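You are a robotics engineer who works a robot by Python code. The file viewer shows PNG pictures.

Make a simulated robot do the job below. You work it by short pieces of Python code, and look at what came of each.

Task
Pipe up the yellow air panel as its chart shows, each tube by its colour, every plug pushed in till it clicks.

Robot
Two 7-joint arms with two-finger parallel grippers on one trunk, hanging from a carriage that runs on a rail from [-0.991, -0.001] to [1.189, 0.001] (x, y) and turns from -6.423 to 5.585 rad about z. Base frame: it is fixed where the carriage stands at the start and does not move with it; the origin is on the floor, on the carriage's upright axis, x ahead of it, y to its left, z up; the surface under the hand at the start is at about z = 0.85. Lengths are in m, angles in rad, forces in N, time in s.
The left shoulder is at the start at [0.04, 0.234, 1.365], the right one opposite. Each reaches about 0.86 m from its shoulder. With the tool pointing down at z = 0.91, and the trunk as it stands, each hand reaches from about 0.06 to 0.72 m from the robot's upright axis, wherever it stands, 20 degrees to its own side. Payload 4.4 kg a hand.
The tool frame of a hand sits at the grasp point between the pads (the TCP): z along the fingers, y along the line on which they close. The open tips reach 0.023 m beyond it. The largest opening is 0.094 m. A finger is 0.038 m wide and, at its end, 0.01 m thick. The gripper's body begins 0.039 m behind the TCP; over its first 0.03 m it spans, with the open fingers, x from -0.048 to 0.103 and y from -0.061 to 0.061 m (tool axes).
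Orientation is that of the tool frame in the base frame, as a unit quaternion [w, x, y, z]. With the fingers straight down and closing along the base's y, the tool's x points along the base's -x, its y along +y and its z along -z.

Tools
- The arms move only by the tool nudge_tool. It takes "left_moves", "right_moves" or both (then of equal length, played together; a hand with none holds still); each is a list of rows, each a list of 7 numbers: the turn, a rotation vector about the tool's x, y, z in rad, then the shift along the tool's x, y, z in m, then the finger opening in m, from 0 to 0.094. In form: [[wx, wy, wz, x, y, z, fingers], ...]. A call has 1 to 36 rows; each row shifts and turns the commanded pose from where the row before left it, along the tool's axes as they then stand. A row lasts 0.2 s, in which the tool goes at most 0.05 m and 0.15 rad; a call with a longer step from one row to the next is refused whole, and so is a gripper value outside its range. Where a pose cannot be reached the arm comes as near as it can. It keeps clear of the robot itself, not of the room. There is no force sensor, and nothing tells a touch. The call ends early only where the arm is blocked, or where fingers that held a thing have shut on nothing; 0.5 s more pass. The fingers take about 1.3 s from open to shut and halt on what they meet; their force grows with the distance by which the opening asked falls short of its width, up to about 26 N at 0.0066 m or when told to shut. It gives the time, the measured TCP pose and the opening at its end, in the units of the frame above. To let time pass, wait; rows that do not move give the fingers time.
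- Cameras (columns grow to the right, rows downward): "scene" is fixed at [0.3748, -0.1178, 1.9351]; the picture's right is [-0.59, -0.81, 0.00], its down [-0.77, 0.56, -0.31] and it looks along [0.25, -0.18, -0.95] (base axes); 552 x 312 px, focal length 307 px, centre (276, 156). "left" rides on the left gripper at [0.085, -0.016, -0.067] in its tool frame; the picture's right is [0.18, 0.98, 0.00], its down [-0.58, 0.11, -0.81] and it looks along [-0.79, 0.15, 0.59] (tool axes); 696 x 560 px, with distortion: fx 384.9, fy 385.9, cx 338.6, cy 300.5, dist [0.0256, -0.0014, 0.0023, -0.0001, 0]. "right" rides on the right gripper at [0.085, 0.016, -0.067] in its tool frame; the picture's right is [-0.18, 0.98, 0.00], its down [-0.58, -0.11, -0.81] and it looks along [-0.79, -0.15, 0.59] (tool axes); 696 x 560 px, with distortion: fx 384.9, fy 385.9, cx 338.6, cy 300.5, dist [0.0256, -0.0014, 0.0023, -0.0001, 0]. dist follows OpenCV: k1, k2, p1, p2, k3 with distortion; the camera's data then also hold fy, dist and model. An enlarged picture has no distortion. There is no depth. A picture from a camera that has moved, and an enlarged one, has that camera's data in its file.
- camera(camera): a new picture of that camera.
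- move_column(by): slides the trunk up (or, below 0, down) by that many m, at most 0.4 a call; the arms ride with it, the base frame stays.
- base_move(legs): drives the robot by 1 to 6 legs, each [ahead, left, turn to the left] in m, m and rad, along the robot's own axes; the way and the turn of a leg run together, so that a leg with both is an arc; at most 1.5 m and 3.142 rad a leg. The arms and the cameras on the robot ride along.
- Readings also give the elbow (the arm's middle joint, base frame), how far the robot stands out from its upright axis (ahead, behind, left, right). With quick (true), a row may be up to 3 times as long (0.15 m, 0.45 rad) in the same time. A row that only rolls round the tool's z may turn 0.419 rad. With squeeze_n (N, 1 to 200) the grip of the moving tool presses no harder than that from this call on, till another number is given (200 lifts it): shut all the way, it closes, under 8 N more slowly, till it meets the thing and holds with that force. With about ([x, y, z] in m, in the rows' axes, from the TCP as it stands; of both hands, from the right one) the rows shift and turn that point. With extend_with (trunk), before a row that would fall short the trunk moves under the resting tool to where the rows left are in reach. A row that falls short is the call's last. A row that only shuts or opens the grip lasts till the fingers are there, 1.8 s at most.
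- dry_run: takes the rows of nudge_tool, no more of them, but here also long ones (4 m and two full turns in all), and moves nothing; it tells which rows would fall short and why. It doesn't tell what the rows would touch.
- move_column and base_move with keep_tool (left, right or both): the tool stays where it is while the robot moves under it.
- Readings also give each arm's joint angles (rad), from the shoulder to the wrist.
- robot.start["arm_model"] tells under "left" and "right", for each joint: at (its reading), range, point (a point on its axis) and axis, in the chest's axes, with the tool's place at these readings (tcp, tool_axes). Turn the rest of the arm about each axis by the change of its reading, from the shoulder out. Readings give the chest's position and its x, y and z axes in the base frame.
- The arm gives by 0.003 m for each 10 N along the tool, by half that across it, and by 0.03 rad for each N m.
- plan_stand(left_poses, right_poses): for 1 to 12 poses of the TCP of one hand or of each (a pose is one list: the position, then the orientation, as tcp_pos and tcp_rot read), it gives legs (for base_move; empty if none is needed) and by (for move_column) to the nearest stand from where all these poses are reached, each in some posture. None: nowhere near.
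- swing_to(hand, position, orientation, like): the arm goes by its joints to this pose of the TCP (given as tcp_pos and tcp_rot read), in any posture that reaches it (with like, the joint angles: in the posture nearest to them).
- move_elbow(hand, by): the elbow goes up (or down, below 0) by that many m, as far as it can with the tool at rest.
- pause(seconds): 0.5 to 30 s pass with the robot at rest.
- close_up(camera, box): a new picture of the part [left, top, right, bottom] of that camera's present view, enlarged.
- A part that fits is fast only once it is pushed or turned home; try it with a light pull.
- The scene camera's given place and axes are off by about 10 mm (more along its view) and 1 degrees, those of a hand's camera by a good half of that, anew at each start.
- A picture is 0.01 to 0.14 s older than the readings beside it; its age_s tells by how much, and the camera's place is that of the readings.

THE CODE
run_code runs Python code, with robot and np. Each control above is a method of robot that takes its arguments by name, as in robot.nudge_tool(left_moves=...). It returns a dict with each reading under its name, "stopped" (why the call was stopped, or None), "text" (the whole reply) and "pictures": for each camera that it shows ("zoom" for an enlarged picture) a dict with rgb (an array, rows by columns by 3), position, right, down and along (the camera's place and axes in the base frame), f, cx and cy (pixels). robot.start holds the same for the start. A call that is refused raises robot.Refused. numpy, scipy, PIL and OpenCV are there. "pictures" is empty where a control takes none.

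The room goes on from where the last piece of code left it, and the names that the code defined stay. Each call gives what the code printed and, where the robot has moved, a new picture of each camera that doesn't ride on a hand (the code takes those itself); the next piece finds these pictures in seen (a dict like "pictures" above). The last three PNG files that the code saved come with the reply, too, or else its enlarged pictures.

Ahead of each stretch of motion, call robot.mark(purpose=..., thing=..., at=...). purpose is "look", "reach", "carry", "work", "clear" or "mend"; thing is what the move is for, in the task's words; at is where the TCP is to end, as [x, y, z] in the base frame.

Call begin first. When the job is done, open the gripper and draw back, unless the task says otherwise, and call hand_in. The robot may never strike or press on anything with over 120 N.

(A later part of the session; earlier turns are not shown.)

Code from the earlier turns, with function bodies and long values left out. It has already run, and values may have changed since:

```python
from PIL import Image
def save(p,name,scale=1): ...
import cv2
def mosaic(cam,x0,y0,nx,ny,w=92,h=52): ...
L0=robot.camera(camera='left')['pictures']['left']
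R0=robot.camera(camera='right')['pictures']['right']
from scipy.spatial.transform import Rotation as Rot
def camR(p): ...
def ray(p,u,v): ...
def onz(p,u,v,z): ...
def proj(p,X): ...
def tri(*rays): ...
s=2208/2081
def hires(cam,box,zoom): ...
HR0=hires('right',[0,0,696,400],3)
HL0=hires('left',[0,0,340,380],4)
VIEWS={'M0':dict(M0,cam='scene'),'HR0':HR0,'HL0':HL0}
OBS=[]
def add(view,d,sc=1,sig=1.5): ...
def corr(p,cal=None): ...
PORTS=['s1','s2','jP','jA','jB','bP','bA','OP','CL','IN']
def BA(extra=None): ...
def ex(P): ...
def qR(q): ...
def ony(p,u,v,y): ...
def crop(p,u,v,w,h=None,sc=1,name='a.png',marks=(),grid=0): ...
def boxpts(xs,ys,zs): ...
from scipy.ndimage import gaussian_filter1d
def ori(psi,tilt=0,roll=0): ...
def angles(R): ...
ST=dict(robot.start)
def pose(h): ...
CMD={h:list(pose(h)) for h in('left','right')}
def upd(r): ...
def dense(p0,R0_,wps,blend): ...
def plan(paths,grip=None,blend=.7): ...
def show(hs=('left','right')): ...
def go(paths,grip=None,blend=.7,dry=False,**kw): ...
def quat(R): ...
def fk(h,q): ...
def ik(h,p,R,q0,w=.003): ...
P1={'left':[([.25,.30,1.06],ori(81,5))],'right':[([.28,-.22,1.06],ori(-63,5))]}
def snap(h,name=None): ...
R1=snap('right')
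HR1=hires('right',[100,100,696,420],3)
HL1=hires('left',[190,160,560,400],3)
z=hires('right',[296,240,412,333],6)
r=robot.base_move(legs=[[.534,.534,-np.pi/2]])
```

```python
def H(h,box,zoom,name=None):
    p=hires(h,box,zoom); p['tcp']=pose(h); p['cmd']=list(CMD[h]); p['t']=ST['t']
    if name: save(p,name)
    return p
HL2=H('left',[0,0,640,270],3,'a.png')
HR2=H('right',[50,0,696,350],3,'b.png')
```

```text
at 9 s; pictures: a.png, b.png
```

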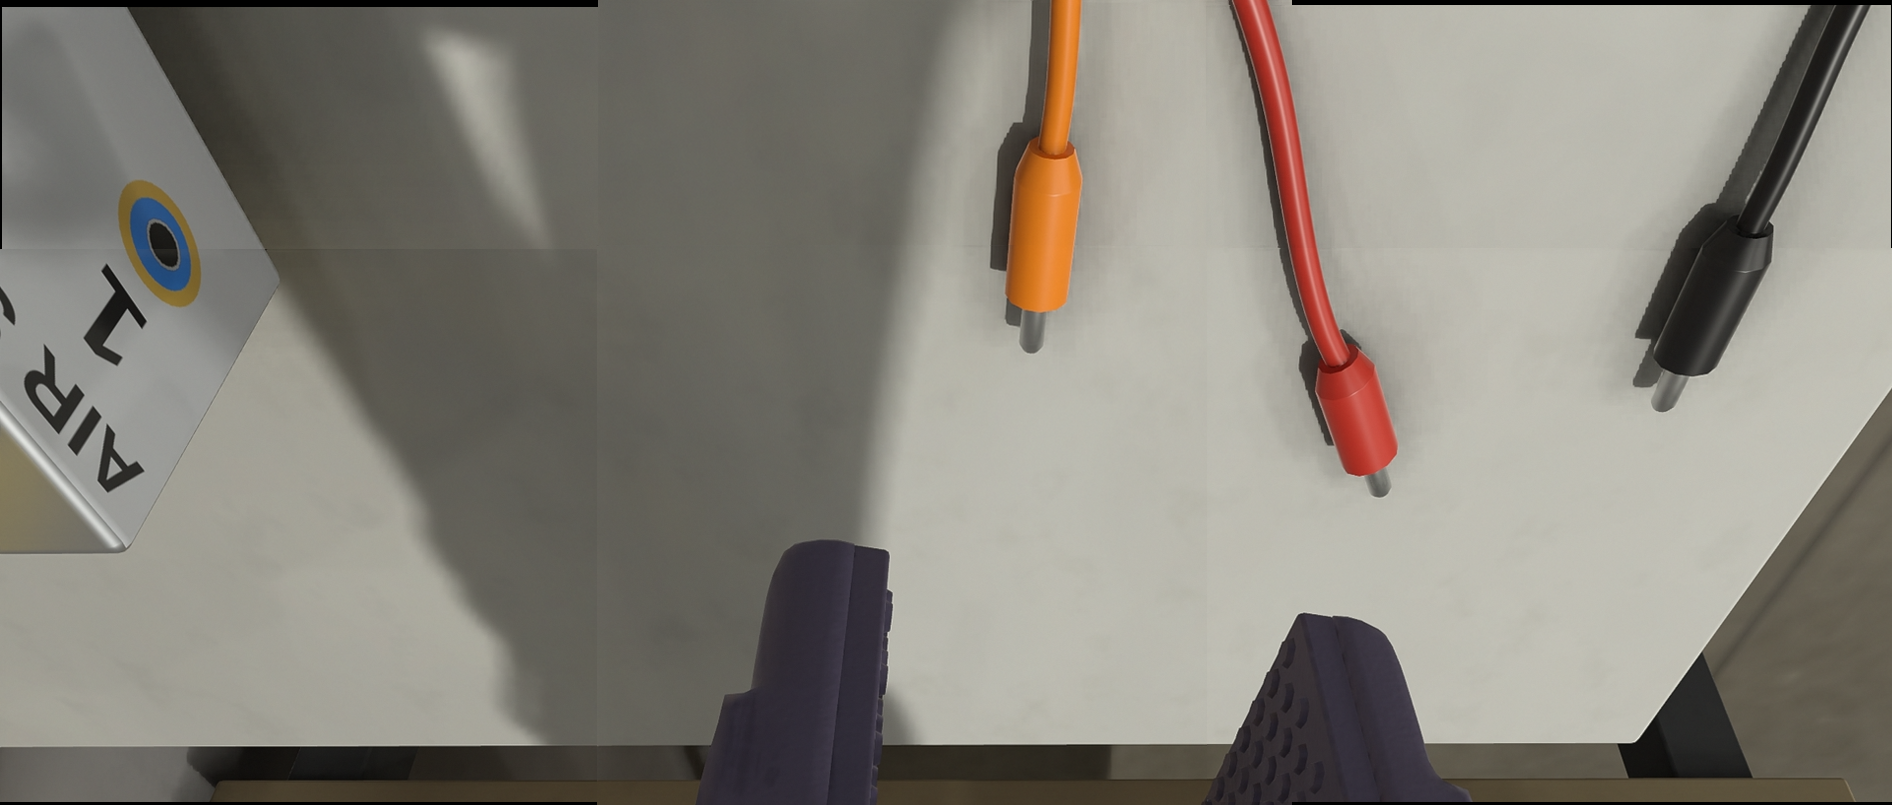

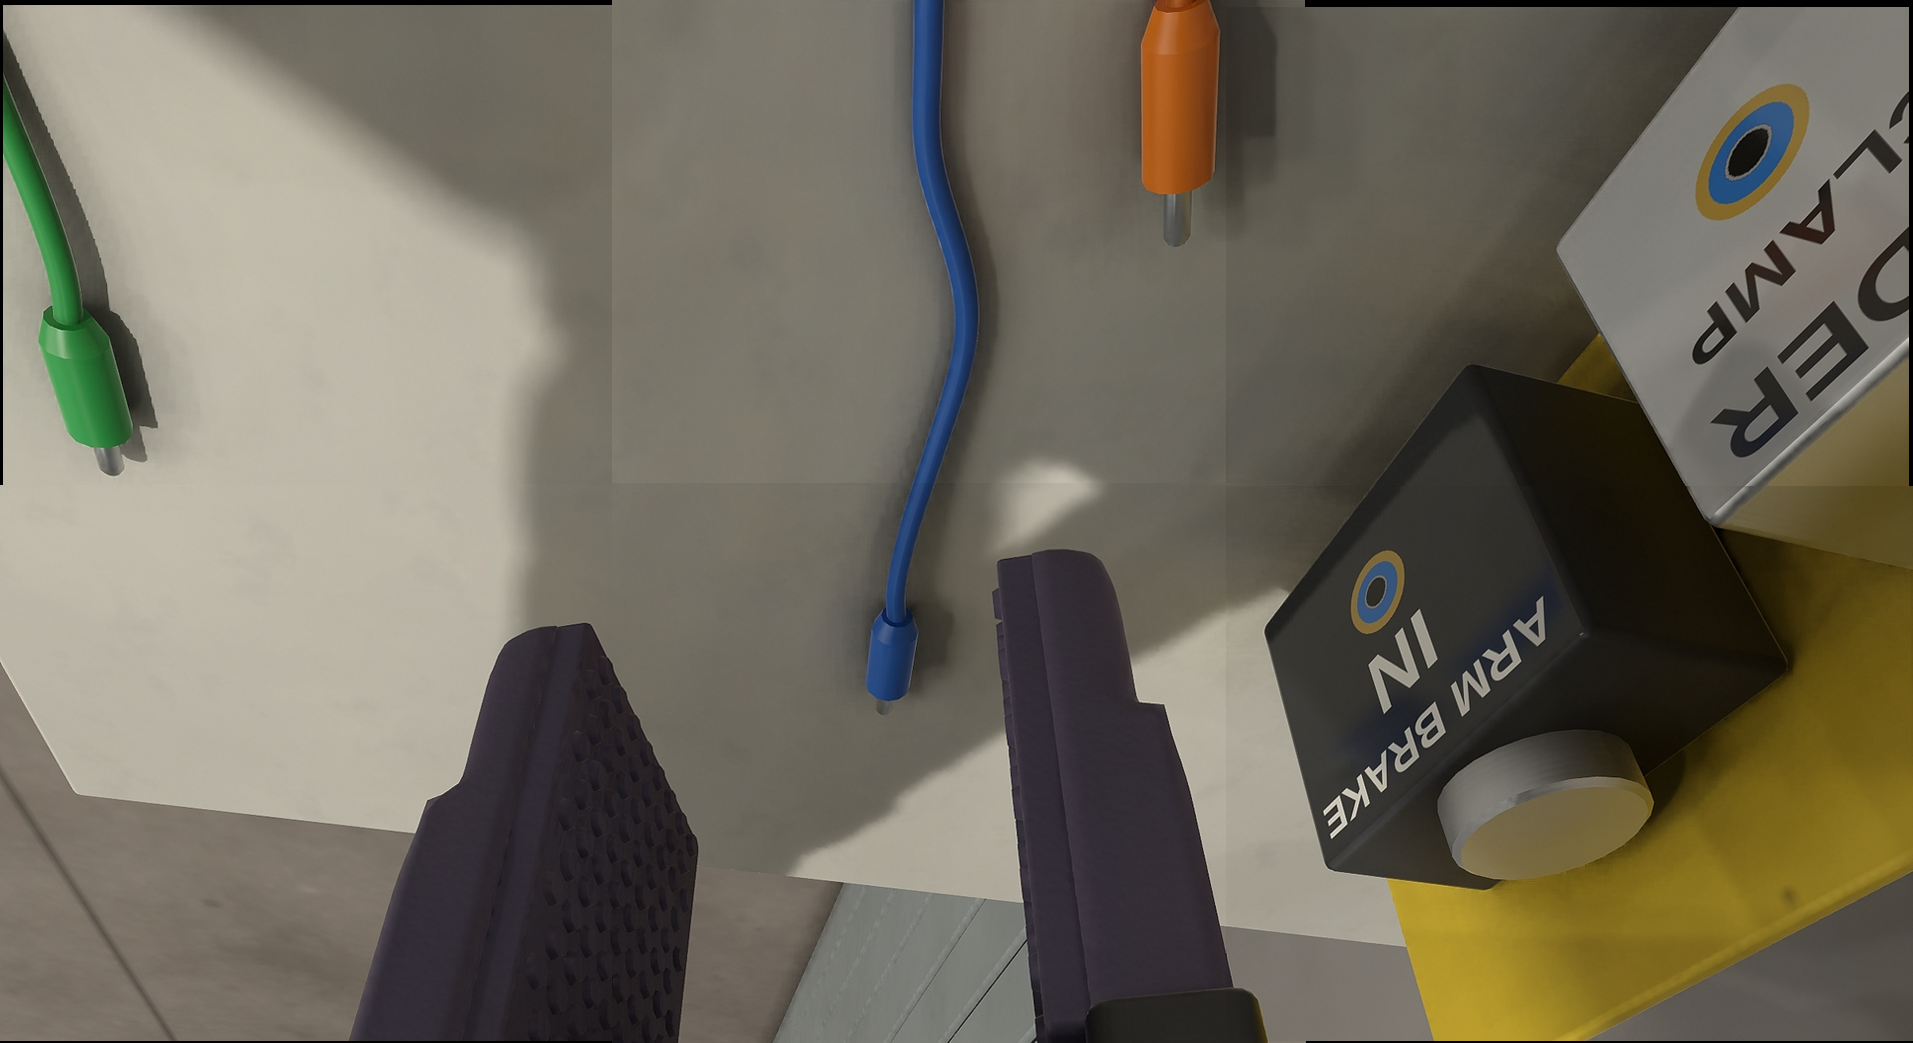

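```python
from scipy.ndimage import map_coordinates
from scipy.spatial import ConvexHull
VIEWS.update(HR1=HR1,HL2=HL2,HR2=HR2)
add('HR1',dict(IN=(755,548),OP=(1232,618),bA=(1419,646),bP=(1521,661),jB=(1664,682),knob=(738,767),red2tip=(1172,301),bl2tip=(378,126),cylc2=(1348,763),sol2a=(1489,876),sol2b=(1559,876),sol2c=(1422,896)),1,2)
add('HL2',dict(s1=(161,245),or1tip=(1031,347),bk1tip=(1661,405),red1tip=(1380,492),tc=(1636,742),supb=(279,281),supt=(122,549)),1,2)
add('HR2',dict(IN=(1377,592),CL=(1751,153),or2tip=(1176,239),bl2tip=(882,712),gr2tip=(113,469),knob=(1551,833)),1,2)
add('M0',dict(bl2tip=(1250,1397),gr2tip=(892,1568),red1tip=(278,527)),s,2)
CAL,PT=BA()
print(CAL)
for n in PT: print(n,PT[n],[ (o[0],*(proj(corr(VIEWS[o[0]]),PT[n])-o[2:4]).round(0).tolist()) for o in OBS if o[1]==n])
```

```text
cost 44.85842309551321 182 108
{'scene': array([-0.0227,  0.0017, -0.0039,  0.0025, -0.0044, -0.0115]), 'left': array([-0.0027,  0.0025, -0.0004,  0.0029, -0.005 , -0.0023]), 'right': array([-0.0001,  0.0012, -0.008 ,  0.0014, -0.0056, -0.0053])}
CL [ 0.4653 -0.4242  0.9042] [('M0', 0.0, -1.0), ('HR0', -1.0, 1.0), ('HR2', -1.0, -0.0)]
IN [ 0.359  -0.4249  0.9044] [('M0', -0.0, -1.0), ('HR0', -0.0, -2.0), ('HR1', 2.0, 1.0), ('HR2', 0.0, 0.0)]
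OP [ 0.5453 -0.4231  0.903 ] [('M0', 1.0, 1.0), ('HR0', -1.0, -1.0), ('HR1', 2.0, 0.0)]
bA [ 0.6309 -0.4227  0.9025] [('M0', -0.0, 1.0), ('HR0', -1.0, -0.0), ('HR1', 1.0, 0.0)]
bP [ 0.6823 -0.4225  0.9019] [('M0', 1.0, 1.0), ('HR0', -2.0, -1.0), ('HR1', 2.0, 0.0)]
bk1tip [ 1.0499 -0.0946  0.8539] [('M0', 1.0, 1.0), ('HL0', 0.0, -0.0), ('HL2', 0.0, 1.0)]
bk2tip [ 0.403  -0.1536  0.8499] [('M0', -0.0, 1.0), ('HR0', -0.0, 0.0)]
bl1tip [ 0.865  -0.2049  0.8483] [('M0', -1.0, 1.0), ('HR0', -1.0, 0.0)]
bl2tip [ 0.2261 -0.3342  0.8533] [('HR1', 2.0, -1.0), ('HR2', 2.0, 2.0), ('M0', 0.0, 2.0)]
chart1 [ 0.3739 -0.5249  1.0157] [('M0', -2.0, 0.0), ('HR0', -1.0, 0.0)]
cylc1 [ 0.4305 -0.4246  0.9606] [('M0', -1.0, 1.0), ('HR0', -1.0, 0.0)]
cylc2 [ 0.578  -0.4234  0.9576] [('M0', -1.0, 0.0), ('HR0', -1.0, -2.0), ('HR1', 1.0, 1.0)]
gr2tip [ 0.2761 -0.1019  0.8537] [('HR2', -0.0, -0.0), ('M0', 0.0, -0.0)]
jA [ 0.8077 -0.4206  0.9024] [('M0', -1.0, 1.0), ('HR0', -1.0, 0.0)]
jB [ 0.7575 -0.4218  0.9014] [('M0', 0.0, 0.0), ('HR0', -1.0, -1.0), ('HR1', 1.0, 0.0)]
jP [ 0.859  -0.4201  0.9026] [('M0', -1.0, 1.0), ('HR0', -1.0, 0.0)]
knob [ 0.3592 -0.45    0.9729] [('M0', 3.0, -1.0), ('HR0', -1.0, 1.0), ('HR1', 1.0, 3.0), ('HR2', -3.0, -2.0)]
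nut [ 0.506  -0.4481  0.9985] [('M0', -1.0, 0.0), ('HR0', -0.0, 0.0)]
or1tip [ 1.037  -0.2569  0.8475] [('M0', -3.0, 0.0), ('HR0', -1.0, 1.0), ('HL2', -1.0, -1.0)]
or2tip [ 0.4034 -0.3549  0.8541] [('M0', -5.0, -0.0), ('HR0', -1.0, -1.0), ('HR2', 1.0, 1.0)]
red1tip [ 1.0791 -0.1582  0.8513] [('HL2', 0.0, -1.0), ('M0', -0.0, -2.0)]
red2tip [ 0.4661 -0.331   0.8524] [('M0', 2.0, 1.0), ('HR0', -1.0, 1.0), ('HR1', 1.0, -1.0)]
s1 [ 0.976  -0.4173  0.9076] [('M0', -1.0, -0.0), ('HL0', -1.0, -0.0), ('HL2', 0.0, -0.0)]
s2 [ 0.9262 -0.4179  0.9072] [('M0', -2.0, -0.0), ('HL0', -1.0, -1.0)]
sol2a [ 0.6307 -0.4294  0.9916] [('M0', 3.0, -3.0), ('HR0', 5.0, 2.0), ('HR1', -2.0, -1.0)]
sol2b [ 0.6669 -0.4305  0.9892] [('M0', 4.0, -3.0), ('HR0', 2.0, -4.0), ('HR1', 2.0, 2.0)]
sol2c [ 0.6371 -0.4647  0.9878] [('M0', -1.0, -0.0), ('HR0', 2.0, 3.0), ('HR1', -3.0, -1.0)]
supb [ 0.9975 -0.4155  0.8833] [('M0', 4.0, -1.0), ('HL0', 1.0, 2.0), ('HL2', 1.0, -0.0)]
supt [ 1.0012 -0.4202  0.9598] [('M0', 0.0, 1.0), ('HL0', -0.0, -1.0), ('HL2', -0.0, 1.0)]
tc [ 1.1996 -0.0309  0.8443] [('M0', 1.0, 1.0), ('HL0', 1.0, 1.0), ('HL2', -0.0, 0.0)]
at 9 s; pictures: none, as the robot has not moved
```

```python
def rv(v): return cv2.Rodrigues(np.asarray(v,float))[0]
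def logR(R): return Rot.from_matrix(R).as_rotvec()
def orth(R): U,_,Vt=np.linalg.svd(R); return U@Vt
NOM={'left':(np.array([.085,-.0177,-.0688]),rv([-.7797,-.6453,1.2749])),'right':(np.array([.0844,.0165,-.0674]),rv([-.6778,-.8184,1.6102]))}
PAR={}; FAC={}   # parameter blocks, factors: key->(deps,fun,robust)
def solve(free=None,keys=None,it=15,verbose=True,cov=False):
    fs={k:f for k,f in FAC.items() if (keys is None or k in keys) and (free is None or any(d in free for d in f[0]))}
    if free is None: free=sorted({d for f in fs.values() for d in f[0]})
    off={};n=0
    for k in free: off[k]=n;n+=len(PAR[k])
    def cost():
        c=0
        for deps,fun,rob in fs.values():
            r=fun(*[PAR[d] for d in deps]); c+=np.sum(rob**2*np.log1p((r/rob)**2)) if rob else r@r
        return c
    lam=1e-5;c0=cost()
    for _ in range(it):
        A=np.zeros((n,n));b=np.zeros(n)
        for deps,fun,rob in fs.values():
            a=[PAR[d] for d in deps];r=fun(*a);J=[];ix=[]
            for j,d in enumerate(deps):
                if d in off:
                    for i in range(len(a[j])):
                        aa=list(a);aa[j]=a[j].copy();aa[j][i]+=2e-7;J.append((fun(*aa)-r)/2e-7);ix.append(off[d]+i)
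            J=np.array(J);w=1/(1+(r/rob)**2) if rob else np.ones(len(r))
            A[np.ix_(ix,ix)]+=(J*w)@J.T;b[ix]+=(J*w)@r
        old={k:PAR[k].copy() for k in free}
        for tr in range(8):
            dx=-np.linalg.solve(A+lam*np.diag(np.diag(A))+1e-3*np.eye(n),b)
            for k in free: PAR[k]=old[k]+dx[off[k]:off[k]+len(old[k])]
            c=cost()
            if c<=c0: lam/=10;break
            lam*=10
        else:
            PAR.update(old);break
        done=c0-c<1e-4*c0 and lam<1e-6;c0=c
        if done:break
    if verbose: print('cost',round(c0,1),'n',n)
    if cov:
        sd=np.sqrt(np.diag(np.linalg.inv(A+1e-3*np.eye(n)))); return {k:sd[off[k]:off[k]+len(PAR[k])] for k in free}
    return c0
def prior(k,mu,sd):
    mu=np.array(mu,float);sd=np.array(sd,float); PAR.setdefault(k,mu.copy()); FAC['prior',k]=([k],lambda x:(x-mu)/sd,0)
def mount(h,m=None):
    m=PAR['m'+h] if m is None else m
    return (m[3:],rv(m[:3])) if h=='scene' else (NOM[h][0]+m[3:],rv(m[:3])@NOM[h][1])
def regview(name,p):
    VIEWS[name]=p;h=p['cam'];p['name']=name
    if h=='scene':
        p['base']=(np.array(p['position']),orth(camR(p)));p['vk']='vscene';prior('vscene',np.zeros(6),[1e-5]*6);return p
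    R2_=orth(camR(p))@NOM[h][1].T;p2=p['position']-R2_@NOM[h][0];p['viacam']=(p2,R2_)
    p['base']=((p2+p['tcp'][0])/2,orth(R2_+p['tcp'][1]))
    p['vk']='v'+h+str(np.round(p['position'],4).tolist())
    prior(p['vk'],np.zeros(6),[.002]*3+[.0007]*3);return p
def toolpose(p,v=None):
    v=PAR[p['vk']] if v is None else v
    return p['base'][0]+v[3:],rv(v[:3])@p['base'][1]
def campose(p,m=None,v=None):
    t,R=toolpose(p,v);mt,mR=mount(p['cam'],m);return t+R@mt,R@mR
def pj(p,C,X):
    c=(np.atleast_2d(X)-C[0])@C[1];return c[:,:2]/c[:,2:]*p['f']+[p['cx'],p['cy']]
def rays(p,C,uv):
    uv=np.atleast_2d(uv);return np.c_[(uv-[p['cx'],p['cy']])/p['f'],np.ones(len(uv))]@C[1].T
def corr(p):
    o,R=campose(p);q=dict(p);q['position']=o;q['right'],q['down'],q['along']=R.T;return q
prior('mscene',np.zeros(6),[.015,.015,.015,.008,.008,.015])
for h in('left','right'): prior('m'+h,np.zeros(6),[.008]*3+[.005]*3)
for n in list(VIEWS): regview(n,VIEWS[n])
def addpt(view,n,uv,sig=2):
    p=VIEWS[view];uv=np.array(uv,float)
    FAC['pt',view,n]=(['m'+p['cam'],p['vk'],n],lambda m,v,X:(pj(p,campose(p,m,v),X)[0]-uv)/sig,3)
for n in PT: PAR[n]=PT[n].copy()
for o in OBS: addpt(o[0],o[1],o[2:4],4 if o[1][:3] in('sol','sup','kno') else 2)
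# gripper features: a,zt,delta,xs,zs,y1,y2
prior('grip',[.0186,.0226,.0005,.024,-.043,.035,.018],[.0005,.0005,.0005,.004,.004,.01,.01])
def addg(key,p,uv,fx,sig):
    o,d=ray(p,*uv);d=np.linalg.solve(camR(p),d);xy=d[:2]/d[2];h=p['cam']
    def f(m,g):
        t,R=mount(h,m);c=R.T@(fx(g)-t);return (c[:2]/c[2]-xy)/sig
    FAC['g',key]=(['m'+h,'grip'],f,3)
L0['cam']='left';R0['cam']='right'
for i,(p,w,sx,sy,uv) in enumerate([(HR0,.094,1,1,(1438,515)),(HR0,.094,1,-1,(490,661)),(HR0,.094,-1,-1,(643,862)),(HR0,.094,-1,1,(1404,775)),(HR1,.0396,1,1,(850,264)),(HR1,.0396,1,-1,(443,327)),(HR1,.0396,-1,-1,(550,548)),
  (HL0,.094,1,-1,(793,673)),(HL0,.094,-1,-1,(834,1020)),(HL1,.0397,1,-1,(333,77)),(HL1,.0397,1,1,(743,139)),(HL1,.0397,-1,1,(630,366)),(L0,.094,1,1,(521.5,218)),(L0,.094,-1,1,(468,286))]):
    addg(i,p,uv,lambda g,w=w,sx=sx,sy=sy:np.array([sx*g[0],sy*(w/2+g[2]),g[1]]),.002 if sx>0 else .006)
for i,(p,uvs) in enumerate([(L0,[(158,421.5),(276,427),(525,441),(616.5,446.5)]),(R0,[(83,449),(172,443),(416.5,429.5),(534,424)])]):
    for j,uv in enumerate(uvs): addg((i,j),p,uv,lambda g,j=j:np.array([g[3],[-g[5],-g[6],g[6],g[5]][j],g[4]]),.002)
sd=solve(cov=True)
for k in['mscene','mleft','mright','grip']+PORTS+[n for n in PT if 'tip' in n]+['tc']: print(k,PAR[k],sd[k])
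for n,p in VIEWS.items(): print(n,PAR[p['vk']])
print([FAC[k][1](*[PAR[d] for d in FAC[k][0]]).round(1).tolist() for k in FAC if k[0]=='g'])
```

```text
cost 47.7 n 151
mscene [-0.0153  0.0059  0.0029  0.0008  0.0016 -0.0082] [0.005  0.0043 0.002  0.0049 0.0057 0.0023]
mleft [-0.0054 -0.0017  0.0028  0.0032 -0.0057  0.0004] [0.0015 0.0026 0.0021 0.0005 0.0003 0.0006]
mright [ 0.0052 -0.0036  0.0044  0.0058  0.0048 -0.0009] [0.0013 0.0027 0.0018 0.0005 0.0002 0.0006]
grip [ 0.0182  0.0227  0.0008  0.0256 -0.0482  0.0396  0.0217] [0.0002 0.0005 0.0002 0.0005 0.0006 0.0003 0.0002]
s1 [ 0.9741 -0.4236  0.9099] [0.0017 0.0017 0.0023]
s2 [ 0.924  -0.4236  0.91  ] [0.0025 0.002  0.0028]
jP [ 0.855  -0.4239  0.9103] [0.0025 0.0015 0.0032]
jA [ 0.8041 -0.424   0.9099] [0.0023 0.0014 0.003 ]
jB [ 0.7541 -0.4244  0.9094] [0.0019 0.0013 0.0023]
bP [ 0.6796 -0.4245  0.9094] [0.0017 0.0012 0.0022]
bA [ 0.6288 -0.4242  0.9098] [0.0015 0.0012 0.0021]
OP [ 0.5439 -0.4239  0.9099] [0.0013 0.0011 0.002 ]
CL [ 0.4638 -0.4239  0.9108] [0.0007 0.001  0.0015]
IN [ 0.3589 -0.4239  0.9108] [0.0007 0.0009 0.0014]
bk1tip [ 1.0498 -0.1025  0.8571] [0.0016 0.0012 0.0018]
bk2tip [ 0.4051 -0.156   0.8569] [0.0012 0.0011 0.0028]
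bl1tip [ 0.8623 -0.2108  0.8567] [0.0025 0.0012 0.0035]
bl2tip [ 0.2286 -0.3329  0.8597] [0.0009 0.001  0.0018]
gr2tip [ 0.2794 -0.1043  0.859 ] [0.0013 0.0012 0.002 ]
or1tip [ 1.0317 -0.264   0.8568] [0.0029 0.001  0.004 ]
or2tip [ 0.4036 -0.355   0.8615] [0.0007 0.0008 0.0018]
red1tip [ 1.0787 -0.1659  0.8542] [0.0032 0.0015 0.0038]
red2tip [ 0.4665 -0.3321  0.8592] [0.001  0.0009 0.002 ]
tc [ 1.1992 -0.0399  0.8478] [0.0025 0.0015 0.0022]
M0 [ 0.  0. -0. -0.  0.  0.]
HR0 [-0.0001  0.0003  0.0001 -0.0002  0.0001 -0.    ]
HL0 [ 0.0006 -0.0009  0.0009  0.      0.0002  0.0001]
HR1 [-0.     -0.0007  0.0008  0.0003  0.0001  0.0002]
HL2 [-0.0004  0.0006 -0.0004 -0.0002 -0.0002 -0.0002]
HR2 [-0.0002 -0.0004 -0.0002  0.0001 -0.0002 -0.0002]
[[-0.4, 0.4], [0.0, -0.9], [-0.3, 0.5], [-0.2, 0.1], [-0.3, 0.7], [-0.2, 0.0], [-0.1, -0.1], [-0.4, -0.1], [-0.2, 0.6], [-0.3, 0.1], [0.1, -0.3], [0.1, -0.4], [-0.1, -0.4], [0.1, 1.2], [-0.1, -0.4], [0.7, -0.2], [0.2, 0.2], [-0.5, 0.8], [-0.2, 0.0], [0.0, 0.2], [0.4, -0.3], [0.1, -0.2]]
at 9 s; pictures: none, as the robot has not moved
```

```python
prior('line',[-.424,.910,0],[.01,.001,.01])
for n in PORTS: FAC['line',n]=([n,'line'],lambda X,l:np.array([X[1]-l[0]-l[2]*(X[0]-.67),X[2]-l[1]])/.0001,0)
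FAC['tcz']=(['tc'],lambda X:(X[2:]-.85)/.001,0)
solve()
for n,w in dict(HR0=.094,HL0=.094,HR1=.04,HL2=.04,HR2=.04).items(): VIEWS[n]['w']=w
def visible(p,C,uv,X):
    Hh,W=p['rgb'].shape[:2];ok=(uv[:,0]>12)&(uv[:,1]>12)&(uv[:,0]<W-12)&(uv[:,1]<Hh-12)
    if p['cam']=='scene': return ok
    t,R=toolpose(p);o=R.T@(C[0]-t);d=rays(p,C,uv)@R;d/=np.linalg.norm(d,axis=1)[:,None];dist=np.linalg.norm(np.atleast_2d(X)-C[0],axis=1)
    w=p['w']/2
    for lo,hi in[([-.0192,w-.0002,-.05],[.0192,w+.015,.0235]),([-.0192,-w-.015,-.05],[.0192,-w+.0002,.0235]),([-.027,-.05,-.1],[.027,.05,-.038])]:
        a=(np.array(lo)-o)/d;b=(np.array(hi)-o)/d;t0=np.minimum(a,b).max(1);t1=np.maximum(a,b).min(1)
        ok&=~((t0<t1)&(t0<dist))
    return ok
def profiles(p,uv,nrm,k):
    ts=np.arange(-k-4,k+4.01,.25);tan=nrm[:,::-1]*[1,-1];out=0
    for a in(-1.5,0,1.5):
        q=uv[:,None]+nrm[:,None]*ts[None,:,None]+a*tan[:,None]-.5
        out=out+np.stack([map_coordinates(p['rgb'][...,c],[q[...,1],q[...,0]],order=1,mode='nearest',output=float) for c in range(3)],-1)/3
    return ts,out
def peak(ts,g,k,c=None):
    c=np.zeros(len(g)) if c is None else c
    d=np.abs(ts[None]-c[:,None]);i=np.argmax(np.where(d<=k,g*(1-.3*(d/k)**2),-1e9),1);return ts[i],g[np.arange(len(g)),i]
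def dg(a,sg=1.): return gaussian_filter1d(a,sg*4,axis=1,order=1)*4
prior('ring',[.0085,.0064,.0002],[.002,.002,.0005])
def port_edges(p,n,k,X=None):
    C=campose(p);X=PAR[n] if X is None else X;E=[]
    for j in(0,1):
        th=np.linspace(0,2*np.pi,48,endpoint=False);r=PAR['ring'][j]
        P3=X+np.c_[r*np.cos(th),0*th+j*PAR['ring'][2],r*np.sin(th)];uv=pj(p,C,P3)
        tn=np.roll(uv,-1,0)-np.roll(uv,1,0);nr=tn[:,::-1]*[1,-1];nr/=np.linalg.norm(nr,axis=1)[:,None];nr*=np.sign(np.sum(nr*(uv-uv.mean(0)),1))[:,None]
        ts,pr=profiles(p,uv,nr,k);g=dg(pr[...,0]-pr[...,2])*(1 if j else -1)
        d,st=peak(ts,g,k);ok=visible(p,C,uv,P3)&(st>max(5,.55*np.percentile(st,75)))
        # the brass side must look like brass
        i=np.clip(np.searchsorted(ts,d+(1 if j else -1)*min(3,.001*p['f']/np.linalg.norm(X-C[0]))),0,len(ts)-1);c=pr[np.arange(len(d)),i]
        ok&=(c[:,1]>.66*c[:,0])&(c[:,1]<1.1*c[:,0])
        E.append((uv+nr*d[:,None])[ok])
    return E
def add_port(view,n,k=4,sig=1.):
    p=VIEWS[view];E=port_edges(p,n,k)
    if len(E[0])+len(E[1])<20: return E
    def f(m,v,X,rg):
        C=campose(p,m,v);out=[]
        for j in(0,1):
            d=rays(p,C,E[j]);Y=C[0]+d*((X[1]+j*rg[2]-C[0][1])/d[:,1])[:,None];c=X+[0,j*rg[2],0]
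            e=Y-c;rr=np.linalg.norm(e,axis=1);e/=rr[:,None]
            a=pj(p,C,c+e*rg[j]);b=pj(p,C,c+e*rg[j]+1e-4*np.cross(e,[0,1,0]))-a;b/=np.linalg.norm(b,axis=1)[:,None]
            q=E[j]-a;out.append(q[:,0]*b[:,1]-q[:,1]*b[:,0])
        return np.concatenate(out)/(sig*2)
    FAC['ring',view,n]=(['m'+p['cam'],p['vk'],n,'ring'],f,.5);FAC.pop(('pt',view,n),None);return E
def res(k): return FAC[k][1](*[PAR[d] for d in FAC[k][0]])
def overlay(p,pts,lines=(),pad=25,size=500):
    A=np.vstack([np.vstack(pts)]+list(lines));c=(A.min(0)+A.max(0))/2;w=int((A.max(0)-A.min(0)).max()+2*pad);u0,v0=(c-w/2).astype(int);sc=size/w
    a=np.array(Image.fromarray(p['rgb']).crop((u0,v0,u0+w,v0+w)).resize((size,size),Image.BICUBIC));a=(255*(a/255)**.75).astype(np.uint8)
    for l in lines: cv2.polylines(a,[np.round(((l-[u0,v0])*sc-.5)*16).astype(np.int32)],True,(0,255,255),1,cv2.LINE_AA,4)
    for q in np.vstack(pts): cv2.circle(a,tuple(np.round(((q-[u0,v0])*sc-.5)*16).astype(int).tolist()),20,(255,0,255),-1,cv2.LINE_AA,4)
    return a
def sheet(ims,name,cols=4):
    ims=list(ims)+[np.zeros_like(ims[0])]*((-len(ims))%cols if len(ims)>cols else 0)
    Image.fromarray(np.vstack([np.hstack(ims[i:i+cols]) for i in range(0,len(ims),cols)])).save(name)
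PV=[('HR0','IN'),('HR0','CL'),('HR1','IN'),('HR1','OP'),('HR1','bA'),('HR1','bP'),('HR1','jB'),('HL0','s1'),('HL0','s2'),('HL2','s1'),('HR2','IN'),('HR2','CL')]
for k in(7,3):
    Es=[add_port(v,n,k) for v,n in PV];solve();print(PAR['ring'])
sheet([overlay(VIEWS[v],E,size=250,pad=8) for (v,n),E in zip(PV,Es)],'a.png',6)
for k in['mscene','mleft','mright','grip','line']+PORTS: print(k,PAR[k])
print([(v,n,round(2*np.median(np.abs(res(('ring',v,n)))),2)) for v,n in PV])
```

```text
cost 50.4 n 154
cost 104.1 n 157
[0.01   0.0074 0.    ]
cost 63.2 n 157
[0.0101 0.0075 0.    ]
mscene [-0.0152  0.006   0.0029  0.0006  0.0016 -0.0081]
mleft [-0.0056 -0.0025  0.0025  0.0035 -0.0058  0.0002]
mright [ 0.0052 -0.0044  0.0041  0.0061  0.0048 -0.0011]
grip [ 0.0183  0.0227  0.0009  0.0257 -0.0484  0.0397  0.0218]
line [-0.4238  0.9105  0.0008]
s1 [ 0.974  -0.4236  0.9105]
s2 [ 0.9241 -0.4236  0.9105]
jP [ 0.8551 -0.4237  0.9105]
jA [ 0.804  -0.4237  0.9105]
jB [ 0.7535 -0.4238  0.9105]
bP [ 0.6787 -0.4238  0.9105]
bA [ 0.6287 -0.4239  0.9105]
OP [ 0.5439 -0.4239  0.9105]
CL [ 0.4642 -0.424   0.9105]
IN [ 0.3592 -0.4241  0.9105]
[('HR0', 'IN', np.float64(0.12)), ('HR0', 'CL', np.float64(0.2)), ('HR1', 'IN', np.float64(0.13)), ('HR1', 'OP', np.float64(0.13)), ('HR1', 'bA', np.float64(0.1)), ('HR1', 'bP', np.float64(0.1)), ('HR1', 'jB', np.float64(0.11)), ('HL0', 's1', np.float64(0.1)), ('HL0', 's2', np.float64(0.11)), ('HL2', 's1', np.float64(0.09)), ('HR2', 'IN', np.float64(0.13)), ('HR2', 'CL', np.float64(0.15))]
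at 9 s; pictures: a.png
```

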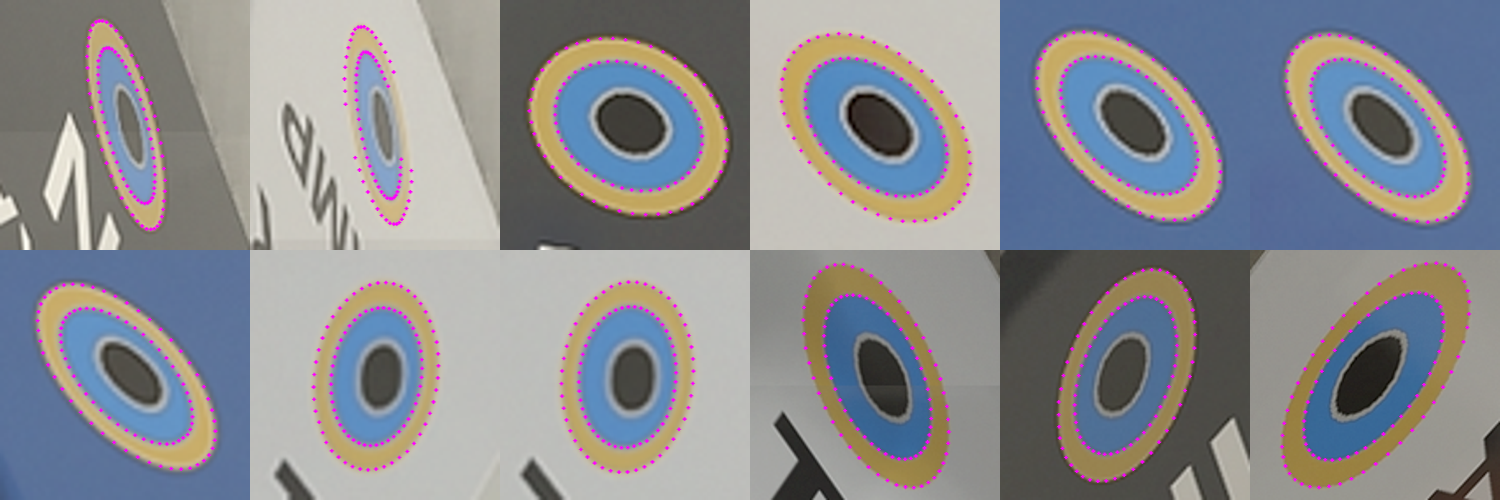

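```python
OFF=dict(zip(PORTS,[.615,.565,.495,.445,.395,.32,.27,.185,.105,0]))
PAR.pop('line');prior('line',[-.424,.910,0,.359],[.01,.001,.002,.01])
for n in PORTS: FAC['line',n]=([n,'line'],lambda X,l,n=n:np.array([(X[1]-l[0]-l[2]*(X[0]-.67))/.00005,(X[2]-l[1])/.0001,(X[0]-l[3]-OFF[n])/.00015]),0)
# plug: origin at the shoulder; [x,y,z,yaw,pitch(up),roll]; dims R,Lb,Lc,Rc,rp,Lp,ch,rt
prior('dims',[.0078,.027,.007,.005,.003,.014,.0015,.002],[.001,.004,.002,.001,.0005,.003,.0005,.0005])
NG=10
def pframe(q): return rv([0,0,q[3]])@rv([0,-q[4],0])@rv([q[5],0,0])
def pverts(q,D):
    th=np.arange(NG)*2*np.pi/NG;c,s_=np.cos(th),np.sin(th)
    xs=np.array([0,-D[1],-D[1]-D[2],0,D[5]-D[6],D[5]]);rs=np.array([D[0],D[0],D[3],D[4],D[4],D[7]])
    V=np.stack([np.repeat(xs,NG),np.outer(rs,c).ravel(),np.outer(rs,s_).ravel()],1)
    return q[:3]+V@pframe(q).T
def hulls(p,C,q):
    V=pverts(q,PAR['dims']);U=pj(p,C,V);return V,U,[ConvexHull(U[:3*NG]).vertices,ConvexHull(U[3*NG:]).vertices+3*NG]
COLV={'or':[1,-.1,-.9],'re':[1,-.5,-.5],'bl':[-.9,-.1,1],'gr':[-.6,1,-.4]}
def plug_edges(p,q,col,k,C=None):
    C=C or campose(p);V,U,hs=hulls(p,C,q);out=[];scale=p['f']/np.linalg.norm(q[:3]-C[0])*.001
    front=(C[0]-q[:3])@pframe(q)[:,0]>0
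    for j,hl in enumerate(hs):
        uv=[];nr=[];ctr=U[hl].mean(0)
        for a,b in zip(hl,np.roll(hl,-1)):
            if j==0 and a>=2*NG and b>=2*NG: continue
            if j==1 and a<4*NG and b<4*NG: continue
            L=np.linalg.norm(U[b]-U[a]);m=max(1,int(L/(scale*(.9 if j==0 else .5))));n_=(U[b]-U[a])[::-1]*[1,-1]/L;n_*=np.sign(n_@(U[a]-ctr))
            for t in(np.arange(m)+.5)/m: uv.append(U[a]+t*(U[b]-U[a]));nr.append(n_)
        uv=np.array(uv);nr=np.array(nr);ok=visible(p,C,uv,q[:3]+pframe(q)[:,0]*(.01 if j else -.004))
        if j==1 or front:
            oth=U[hs[1-j]].astype(np.float32);ok&=np.array([cv2.pointPolygonTest(oth,(float(a),float(b)),True)<-2 for a,b in uv])
        ts,pr=profiles(p,uv,nr,k);gm=np.linalg.norm(dg(pr,.8),axis=2)
        if j==0 and col in COLV:
            ch=(pr@np.array(COLV[col]))/(pr.sum(2)+30);d0,s0=peak(ts,-dg(ch,1.2),k);d,st=peak(ts,gm,1.5,d0);ok&=s0>.015
        elif j==0:
            d0,s0=peak(ts,dg(np.log(pr.sum(2)+30),1.),k);d,st=peak(ts,gm,1.5,d0);ok&=s0>.03
        else: d,st=peak(ts,gm,k);ok&=st>4
        out.append((uv+nr*d[:,None])[ok])
    return out
def hdist(P,E):
    e=np.roll(P,-1,0)-P;n=e[:,::-1]*[1,-1]/np.linalg.norm(e,axis=1)[:,None]
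    return (E@n.T-np.sum(n*P,1)).max(1) if len(E) else np.zeros(0)
def add_plug(view,n,k=4,sig=1.):
    p=VIEWS[view];E=plug_edges(p,PAR[n],n[:2],k);hs=hulls(p,campose(p),PAR[n])[2]
    def f(m,v,q,D):
        U=pj(p,campose(p,m,v),pverts(q,D));return np.concatenate([hdist(U[hs[j]],E[j]) for j in(0,1)])/(2*sig)
    FAC['plug',view,n]=(['m'+p['cam'],p['vk'],n,'dims'],f,max(.4,k/10));return E
def plug_ov(view,n,E,size=400):
    p=VIEWS[view];V,U,hs=hulls(p,campose(p),PAR[n]);return overlay(p,E,[U[h] for h in hs],size=size,pad=12)
for n,a in dict(red1=30,or1=-8.6,bk1=2.5,bl1=17.8,red2=172.8,or2=-153,bl2=-168.7,bk2=-172.8,gr2=173.3).items():
    a=np.radians(a);PAR.pop(n,None);prior(n,np.r_[PAR[n+'tip']-.013*np.array([np.cos(a),np.sin(a),0]),a,0,0],[.01,.01,.01,.2,.2,1.])
GV=[('HR0','or2'),('HR1','or2'),('HR2','or2'),('M0','or2'),('HR0','red2'),('HR1','red2'),('M0','red2'),('HR1','bl2'),('HR2','bl2'),('M0','bl2'),('HR2','gr2'),('M0','gr2'),('HL2','or1'),('M0','or1'),('HR0','or1'),('HL2','red1'),('M0','red1'),('HR0','bk2'),('M0','bk2'),('HL2','bk1'),('HL0','bk1'),('M0','bk1')]
PL=sorted({n for v,n in GV})
for k in(8,5):
    Es=[add_plug(v,n,k if v!='M0' else 4) for v,n in GV];solve(PL+['dims'],it=6);print(PAR['dims'])
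sheet([plug_ov(v,n,E,300) for (v,n),E in zip(GV,Es)],'a.png',6)
def pp(n): print(n,PAR[n][:3],np.degrees(PAR[n][3:]).round(1))
for n in PL: pp(n)
```

```text
cost 501.1 n 56
[0.0074 0.0263 0.0061 0.0048 0.0029 0.0139 0.0015 0.002 ]
cost 330.3 n 56
[0.0074 0.026  0.0058 0.0051 0.0029 0.0139 0.0015 0.002 ]
bk1 [ 1.0365 -0.1025  0.8575] [ 1.9 -0.2  3.9]
bk2 [ 0.4185 -0.1543  0.8573] [-172.    -2.2    0.5]
bl2 [ 0.2422 -0.3313  0.8586] [-169.6   -0.4   -3.8]
gr2 [ 0.2919 -0.1045  0.8578] [176.9   0.1   1.9]
or1 [ 1.0186 -0.2627  0.8566] [-5.5  0.9 -3.6]
or2 [ 0.4159 -0.3495  0.86  ] [-153.9    3.5    1.4]
red1 [ 1.0651 -0.1724  0.8564] [27.6 -0.1 10.1]
red2 [ 0.4799 -0.3333  0.8584] [174.6   0.1  12.4]
at 9 s; pictures: a.png
```

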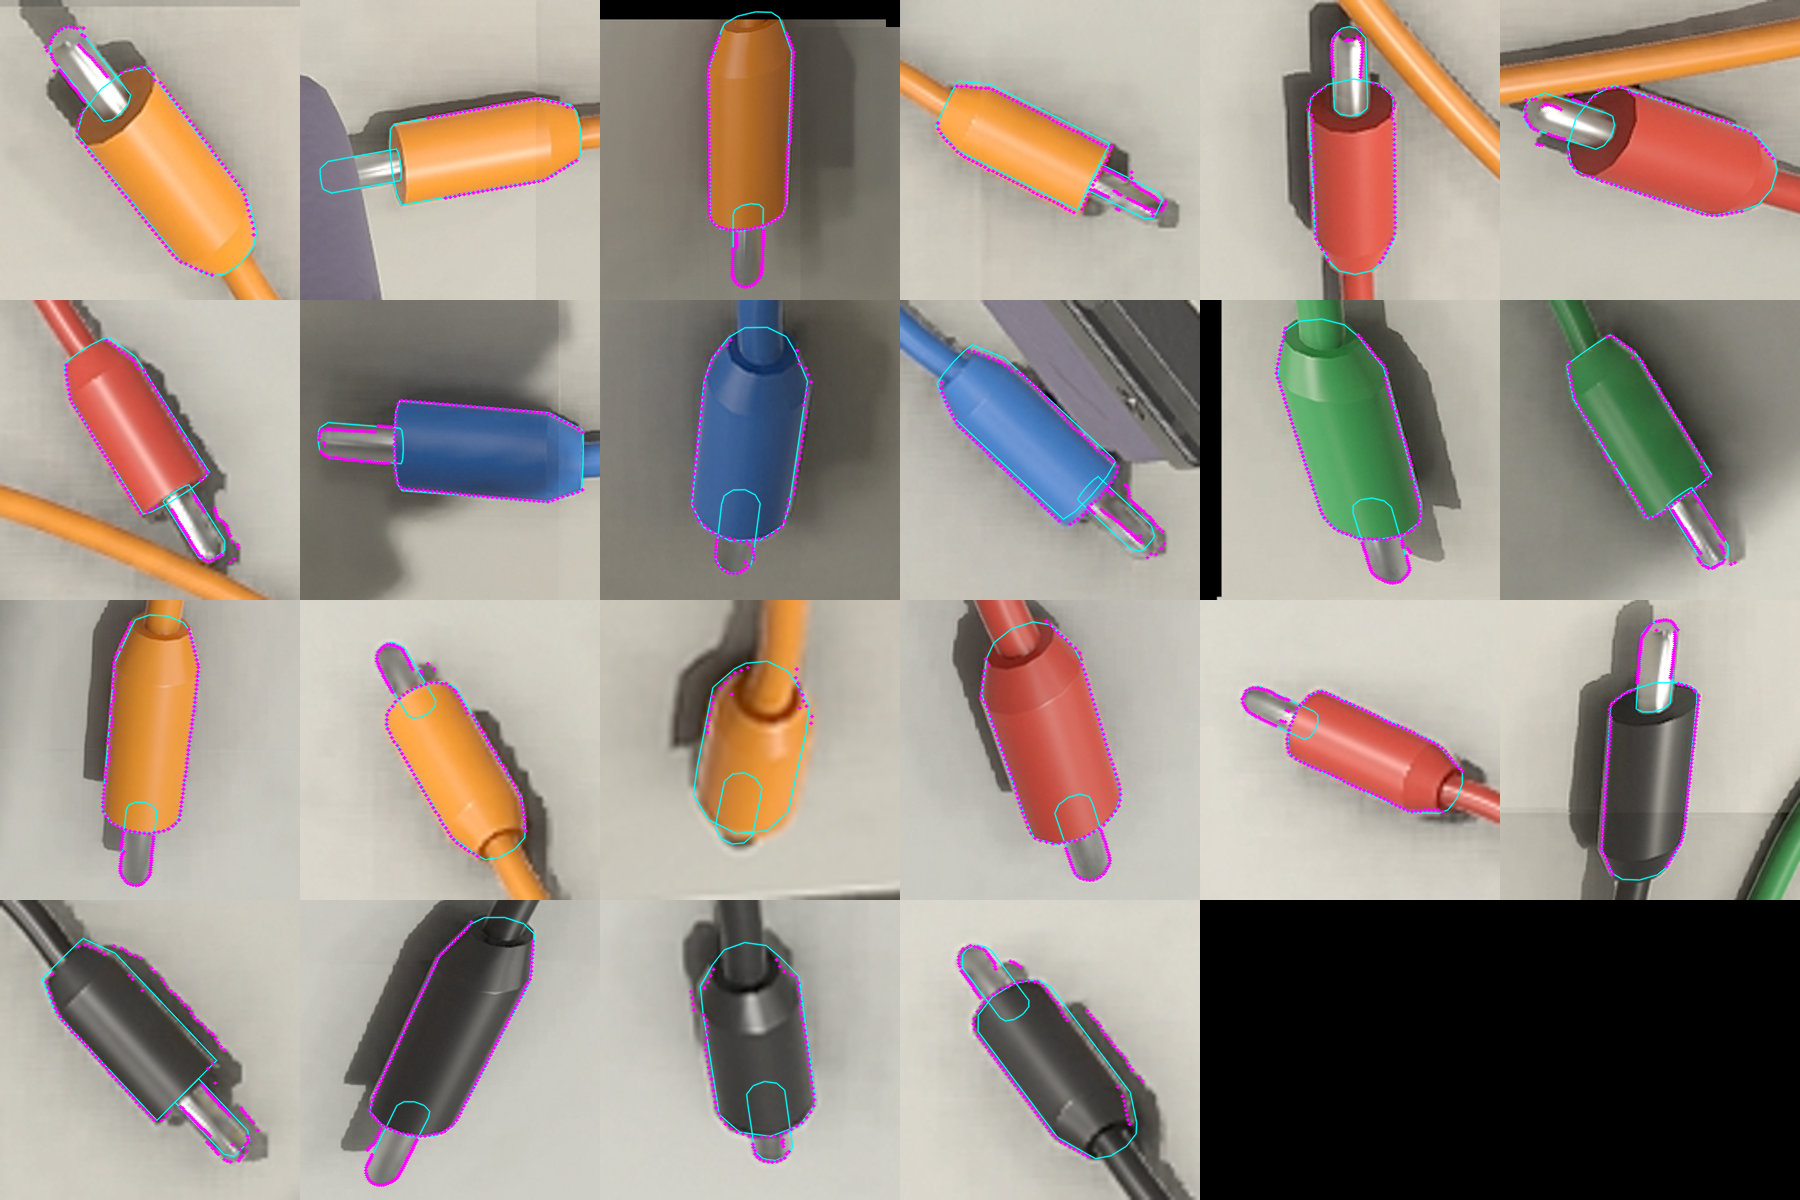

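```python
for k in list(FAC):
    if k[0]=='pt' and k[2].endswith('tip') and k[2]!='bl1tip': FAC.pop(k)
PAR.pop('dims');prior('dims',[.0075,.026,.006,.005,.003,.014,.0015,.002],[.00005,.0001,.0002,.0002,.0001,.0002,.0005,.0005])
prior('table',[.85],[.001])
def ontable(n,sd=.0002): FAC['on',n]=([n,'table'],lambda q,t:np.array([min(q[2],q[2]-.026*np.sin(q[4]))-.0073-t[0]])/sd,2)
for n in PL: ontable(n)
FAC['tcz']=(['tc','table'],lambda X,t:(X[2:]-t)/.001,0)
def rim_edges(p,q,k):
    # near arc of the cone's rear rim, seen from behind
    C=campose(p);V=pverts(q,PAR['dims'])[2*NG:3*NG];U=pj(p,C,V);c=V.mean(0);uv=[];nr=[];ii=[]
    if (C[0]-c)@pframe(q)[:,0]>-.25*np.linalg.norm(C[0]-c): return np.zeros((0,2))
    for a in range(NG):
        b=(a+1)%NG;m=(V[a]+V[b])/2-c;w=C[0]-c;w=w-pframe(q)[:,0]*(w@pframe(q)[:,0])
        if m@w/np.linalg.norm(m)/np.linalg.norm(w)<.2: continue
        n_=(U[b]-U[a])[::-1]*[1,-1];n_/=np.linalg.norm(n_);n_*=np.sign(n_@(U[a]-U.mean(0)))
        for t in(.15,.38,.62,.85): uv.append(U[a]+t*(U[b]-U[a]));nr.append(n_)
    uv=np.array(uv);nr=np.array(nr);ts,pr=profiles(p,uv,nr,k);d,st=peak(ts,dg(pr.sum(2),.8),k)
    return (uv+nr*d[:,None])[visible(p,C,uv,c)&(st>5)]
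def add_plug(view,n,k=4,sig=1.):
    p=VIEWS[view];E=plug_edges(p,PAR[n],n[:2],k)+[rim_edges(p,PAR[n],k)];hs=hulls(p,campose(p),PAR[n])[2]
    U=pj(p,campose(p),pverts(PAR[n],PAR['dims']));hs.append(ConvexHull(U[2*NG:3*NG]).vertices+2*NG)
    def f(m,v,q,D):
        U=pj(p,campose(p,m,v),pverts(q,D));return np.concatenate([hdist(U[hs[j]],E[j]) for j in(0,1,2)])/(2*sig)
    FAC['plug',view,n]=(['m'+p['cam'],p['vk'],n,'dims'],f,max(.4,k/10));return E
def fitplug(n,views,ks=(6,4),rolls=True):
    for k in ks:
        for v in views: add_plug(v,n,k)
        solve([n],it=6,verbose=False)
    if rolls:
        q0=PAR[n].copy();best=None
        for r_ in np.radians([0,9,18,-9]):
            PAR[n]=q0.copy();PAR[n][5]+=r_
            for _ in range(2):
                for v in views: add_plug(v,n,ks[-1])
                c=solve([n],it=5,verbose=False)
            c/=sum(len(res(('plug',v,n))) for v in views)
            if best is None or c<best[0]: best=(c,PAR[n].copy())
        PAR[n]=best[1]
    Es=[add_plug(v,n,ks[-1]) for v in views];sd=solve([n],it=6,verbose=False,cov=True)[n]
    return Es,sd
GV=[g for g in GV if g not in[('M0','bk2'),('HR0','or1')]];FAC.pop(('plug','M0','bk2'));FAC.pop(('plug','HR0','or1'))
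solve(it=6)
for n in PL: fitplug(n,[v for v,m in GV if m==n],(3,))
sd=solve(it=8,cov=True)
for k in['mscene','mleft','mright','grip','line','dims','table','ring']: print(k,(PAR[k]*1e3).round(2),(sd[k]*1e3).round(2))
for n in PL: pp(n)
def viewerr():
    for n,p in VIEWS.items():
        if p['cam']=='scene':continue
        t,R=toolpose(p);print(n,*[f"{k} {((t-p[k][0])*1e3).round(1)} {(logR(R@p[k][1].T)*1e3).round(0)}" for k in('tcp','viacam','cmd') if k in p])
viewerr()
```

```text
cost 310.9 n 197
cost 207.6 n 197
mscene [-14.77   5.26   2.96   1.53   1.31  -5.84] [2.73 2.7  1.2  3.06 3.13 0.92]
mleft [-5.59 -3.05  3.1   3.52 -5.71  0.42] [1.25 1.87 1.71 0.38 0.22 0.51]
mright [ 4.65 -4.66  4.17  6.13  4.74 -0.89] [1.08 1.41 1.41 0.36 0.2  0.5 ]
grip [ 18.28  22.83   0.86  25.83 -48.2   39.66  21.76] [0.21 0.44 0.14 0.39 0.47 0.25 0.15]
line [-424.07  910.25    0.49  359.33] [0.49 0.52 1.1  0.44]
dims [ 7.43 26.    6.04  4.91  2.94 13.92  1.53  1.99] [0.02 0.09 0.12 0.06 0.03 0.12 0.22 0.15]
table [850.39] [0.53]
ring [10.1   7.49  0.01] [0.03 0.03 0.05]
bk1 [ 1.0368 -0.1027  0.8577] [ 2.  -0.1  7.6]
bk2 [ 0.4185 -0.1548  0.8577] [-171.9   -1.9    0.4]
bl2 [ 0.2421 -0.3317  0.8577] [-170.    0.    3.]
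gr2 [ 0.293  -0.1055  0.8578] [176.7   0.    3.9]
or1 [ 1.0179 -0.2629  0.8582] [-5.5  1.1 11.8]
or2 [ 0.4161 -0.3498  0.8597] [-154.4    4.3    8.5]
red1 [ 1.0645 -0.173   0.8577] [27.6  0.1 12.4]
red2 [ 0.4806 -0.3337  0.8576] [174.6  -0.1  28.5]
HR0 tcp [-0.1  0.6 -0.1] [ 1. -0. -0.] viacam [-0.6 -0.5 -0.2] [-2.  0. -0.]
HL0 tcp [-0.3 -0.1 -0.1] [ 2. -1.  1.] viacam [-0.   0.6  0.3] [ 0. -0.  0.]
HR1 tcp [-0.3  0.1  0.2] [-0.  0.  1.] viacam [0.9 0.4 0.4] [ 0. -2.  1.] cmd [-1.5  0.9  0.1] [-1. -4. -2.]
HL2 tcp [ 0.1 -0.9  0.8] [-1. -0.  1.] viacam [-0.5  0.2 -0. ] [ 0.  1. -1.] cmd [ 0.1 -0.9  0.8] [-1. -0.  1.]
HR2 tcp [ 0.4 -0.1 -0.9] [-1. -1.  0.] viacam [ 0.4 -0.2 -1.1] [-2. -2.  0.] cmd [ 0.4 -0.1 -0.9] [-1. -1.  0.]
at 9 s; pictures: none, as the robot has not moved
```

```python
def H(h,box,zoom,name=None):
    p=hires(h,box,zoom); p['tcp']=pose(h); p['cmd']=list(CMD[h]); p['t']=ST['t']; p['w']=ST[h+'_grip_width']
    if name: regview(name,p)
    return p
def rawbox(h,X,pad=8):
    t,R=pose(h);mt,mR=mount(h);o=t+R@mt;Rc=R@mR
    p=dict(L0,position=o,right=Rc[:,0],down=Rc[:,1],along=Rc[:,2]);U=proj(p,X)
    lo=np.maximum(U.min(0)-pad,0);hi=np.minimum(U.max(0)+pad,[696,560]);return [*lo,*hi]
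def grasp_pose(n,tilt,back=.026,clear=.001,roll=0):
    q=PAR[n];R=ori(np.degrees(q[3]),tilt,roll)
    z=PAR['table'][0]+clear-(boxpts([-.019,.019],[-.024,.024],[.023])@R.T)[:,2].min()
    p=q[:3]+R[:,0]*back;k=(p[2]-z)/R[2,2]
    k=max(k,.014)
    return p-R[:,2]*k,R
def look_plug(h,n,name,ks=(20,10,5),joint=True):
    p=H(h,rawbox(h,pverts(PAR[n],PAR['dims']),12),5,name)
    for k in ks: add_plug(name,n,k,1.5);solve([p['vk']],it=6,verbose=False)
    E=add_plug(name,n,4,1.5)
    solve(None if joint else [n,p['vk']],it=6);E=add_plug(name,n,4,1.5)
    sheet([plug_ov(name,n,E,600)],'a.png');pp(n)
    t,R=toolpose(p);print(*[f"{k} {((t-p[k][0])*1e3).round(1)} {(logR(R@p[k][1].T)*1e3).round(0)}" for k in('tcp','viacam','cmd')])
    CMD[h]=[t,R];return p
CMD['right']=list(toolpose(HR2));CMD['left']=list(toolpose(HL2))
UP=np.array([0,0,1.])
g,Rg=grasp_pose('or2',6,.027);print(g)
robot.mark(purpose='reach',thing='orange tube plug',at=g.tolist())
go({'right':[(g+.03*UP,Rg)]},{'right':.034})
look_plug('right','or2','or2_h');
for k in['mleft','mright','line','table']: print(k,(PAR[k]*1e3).round(2))
```

```text
[ 0.4421 -0.3373  0.8763]
t 11.0 8 rows; stopped: None
right p [ 0.4417 -0.3395  0.9062] ang [-154.54    6.12    0.03] err mm [-0.42 -2.19 -0.05] deg [-0.08  0.09 -0.15] grip 0.0334 q [0.262, 0.658, -0.976, 1.866, 0.485, -1.51, 2.035] elbow [0.2166, -0.1182, 1.1298]
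cost 227.0 n 203
or2 [ 0.4164 -0.3501  0.8596] [-154.4    4.2    8.1]
tcp [-0.1  1.5 -0.1] [ 0. -0. -1.] viacam [-1.3 -0.6 -0.7] [0. 1. 1.] cmd [-0.5 -0.7 -0.1] [-1.  1. -3.]
mleft [-5.44 -3.23  3.1   3.34 -5.66  0.61]
mright [ 4.7  -4.84  3.91  5.94  4.67 -0.7 ]
line [-424.26  910.24    0.68  359.64]
table [850.34]
at 11 s; pictures: scene, a.png
```

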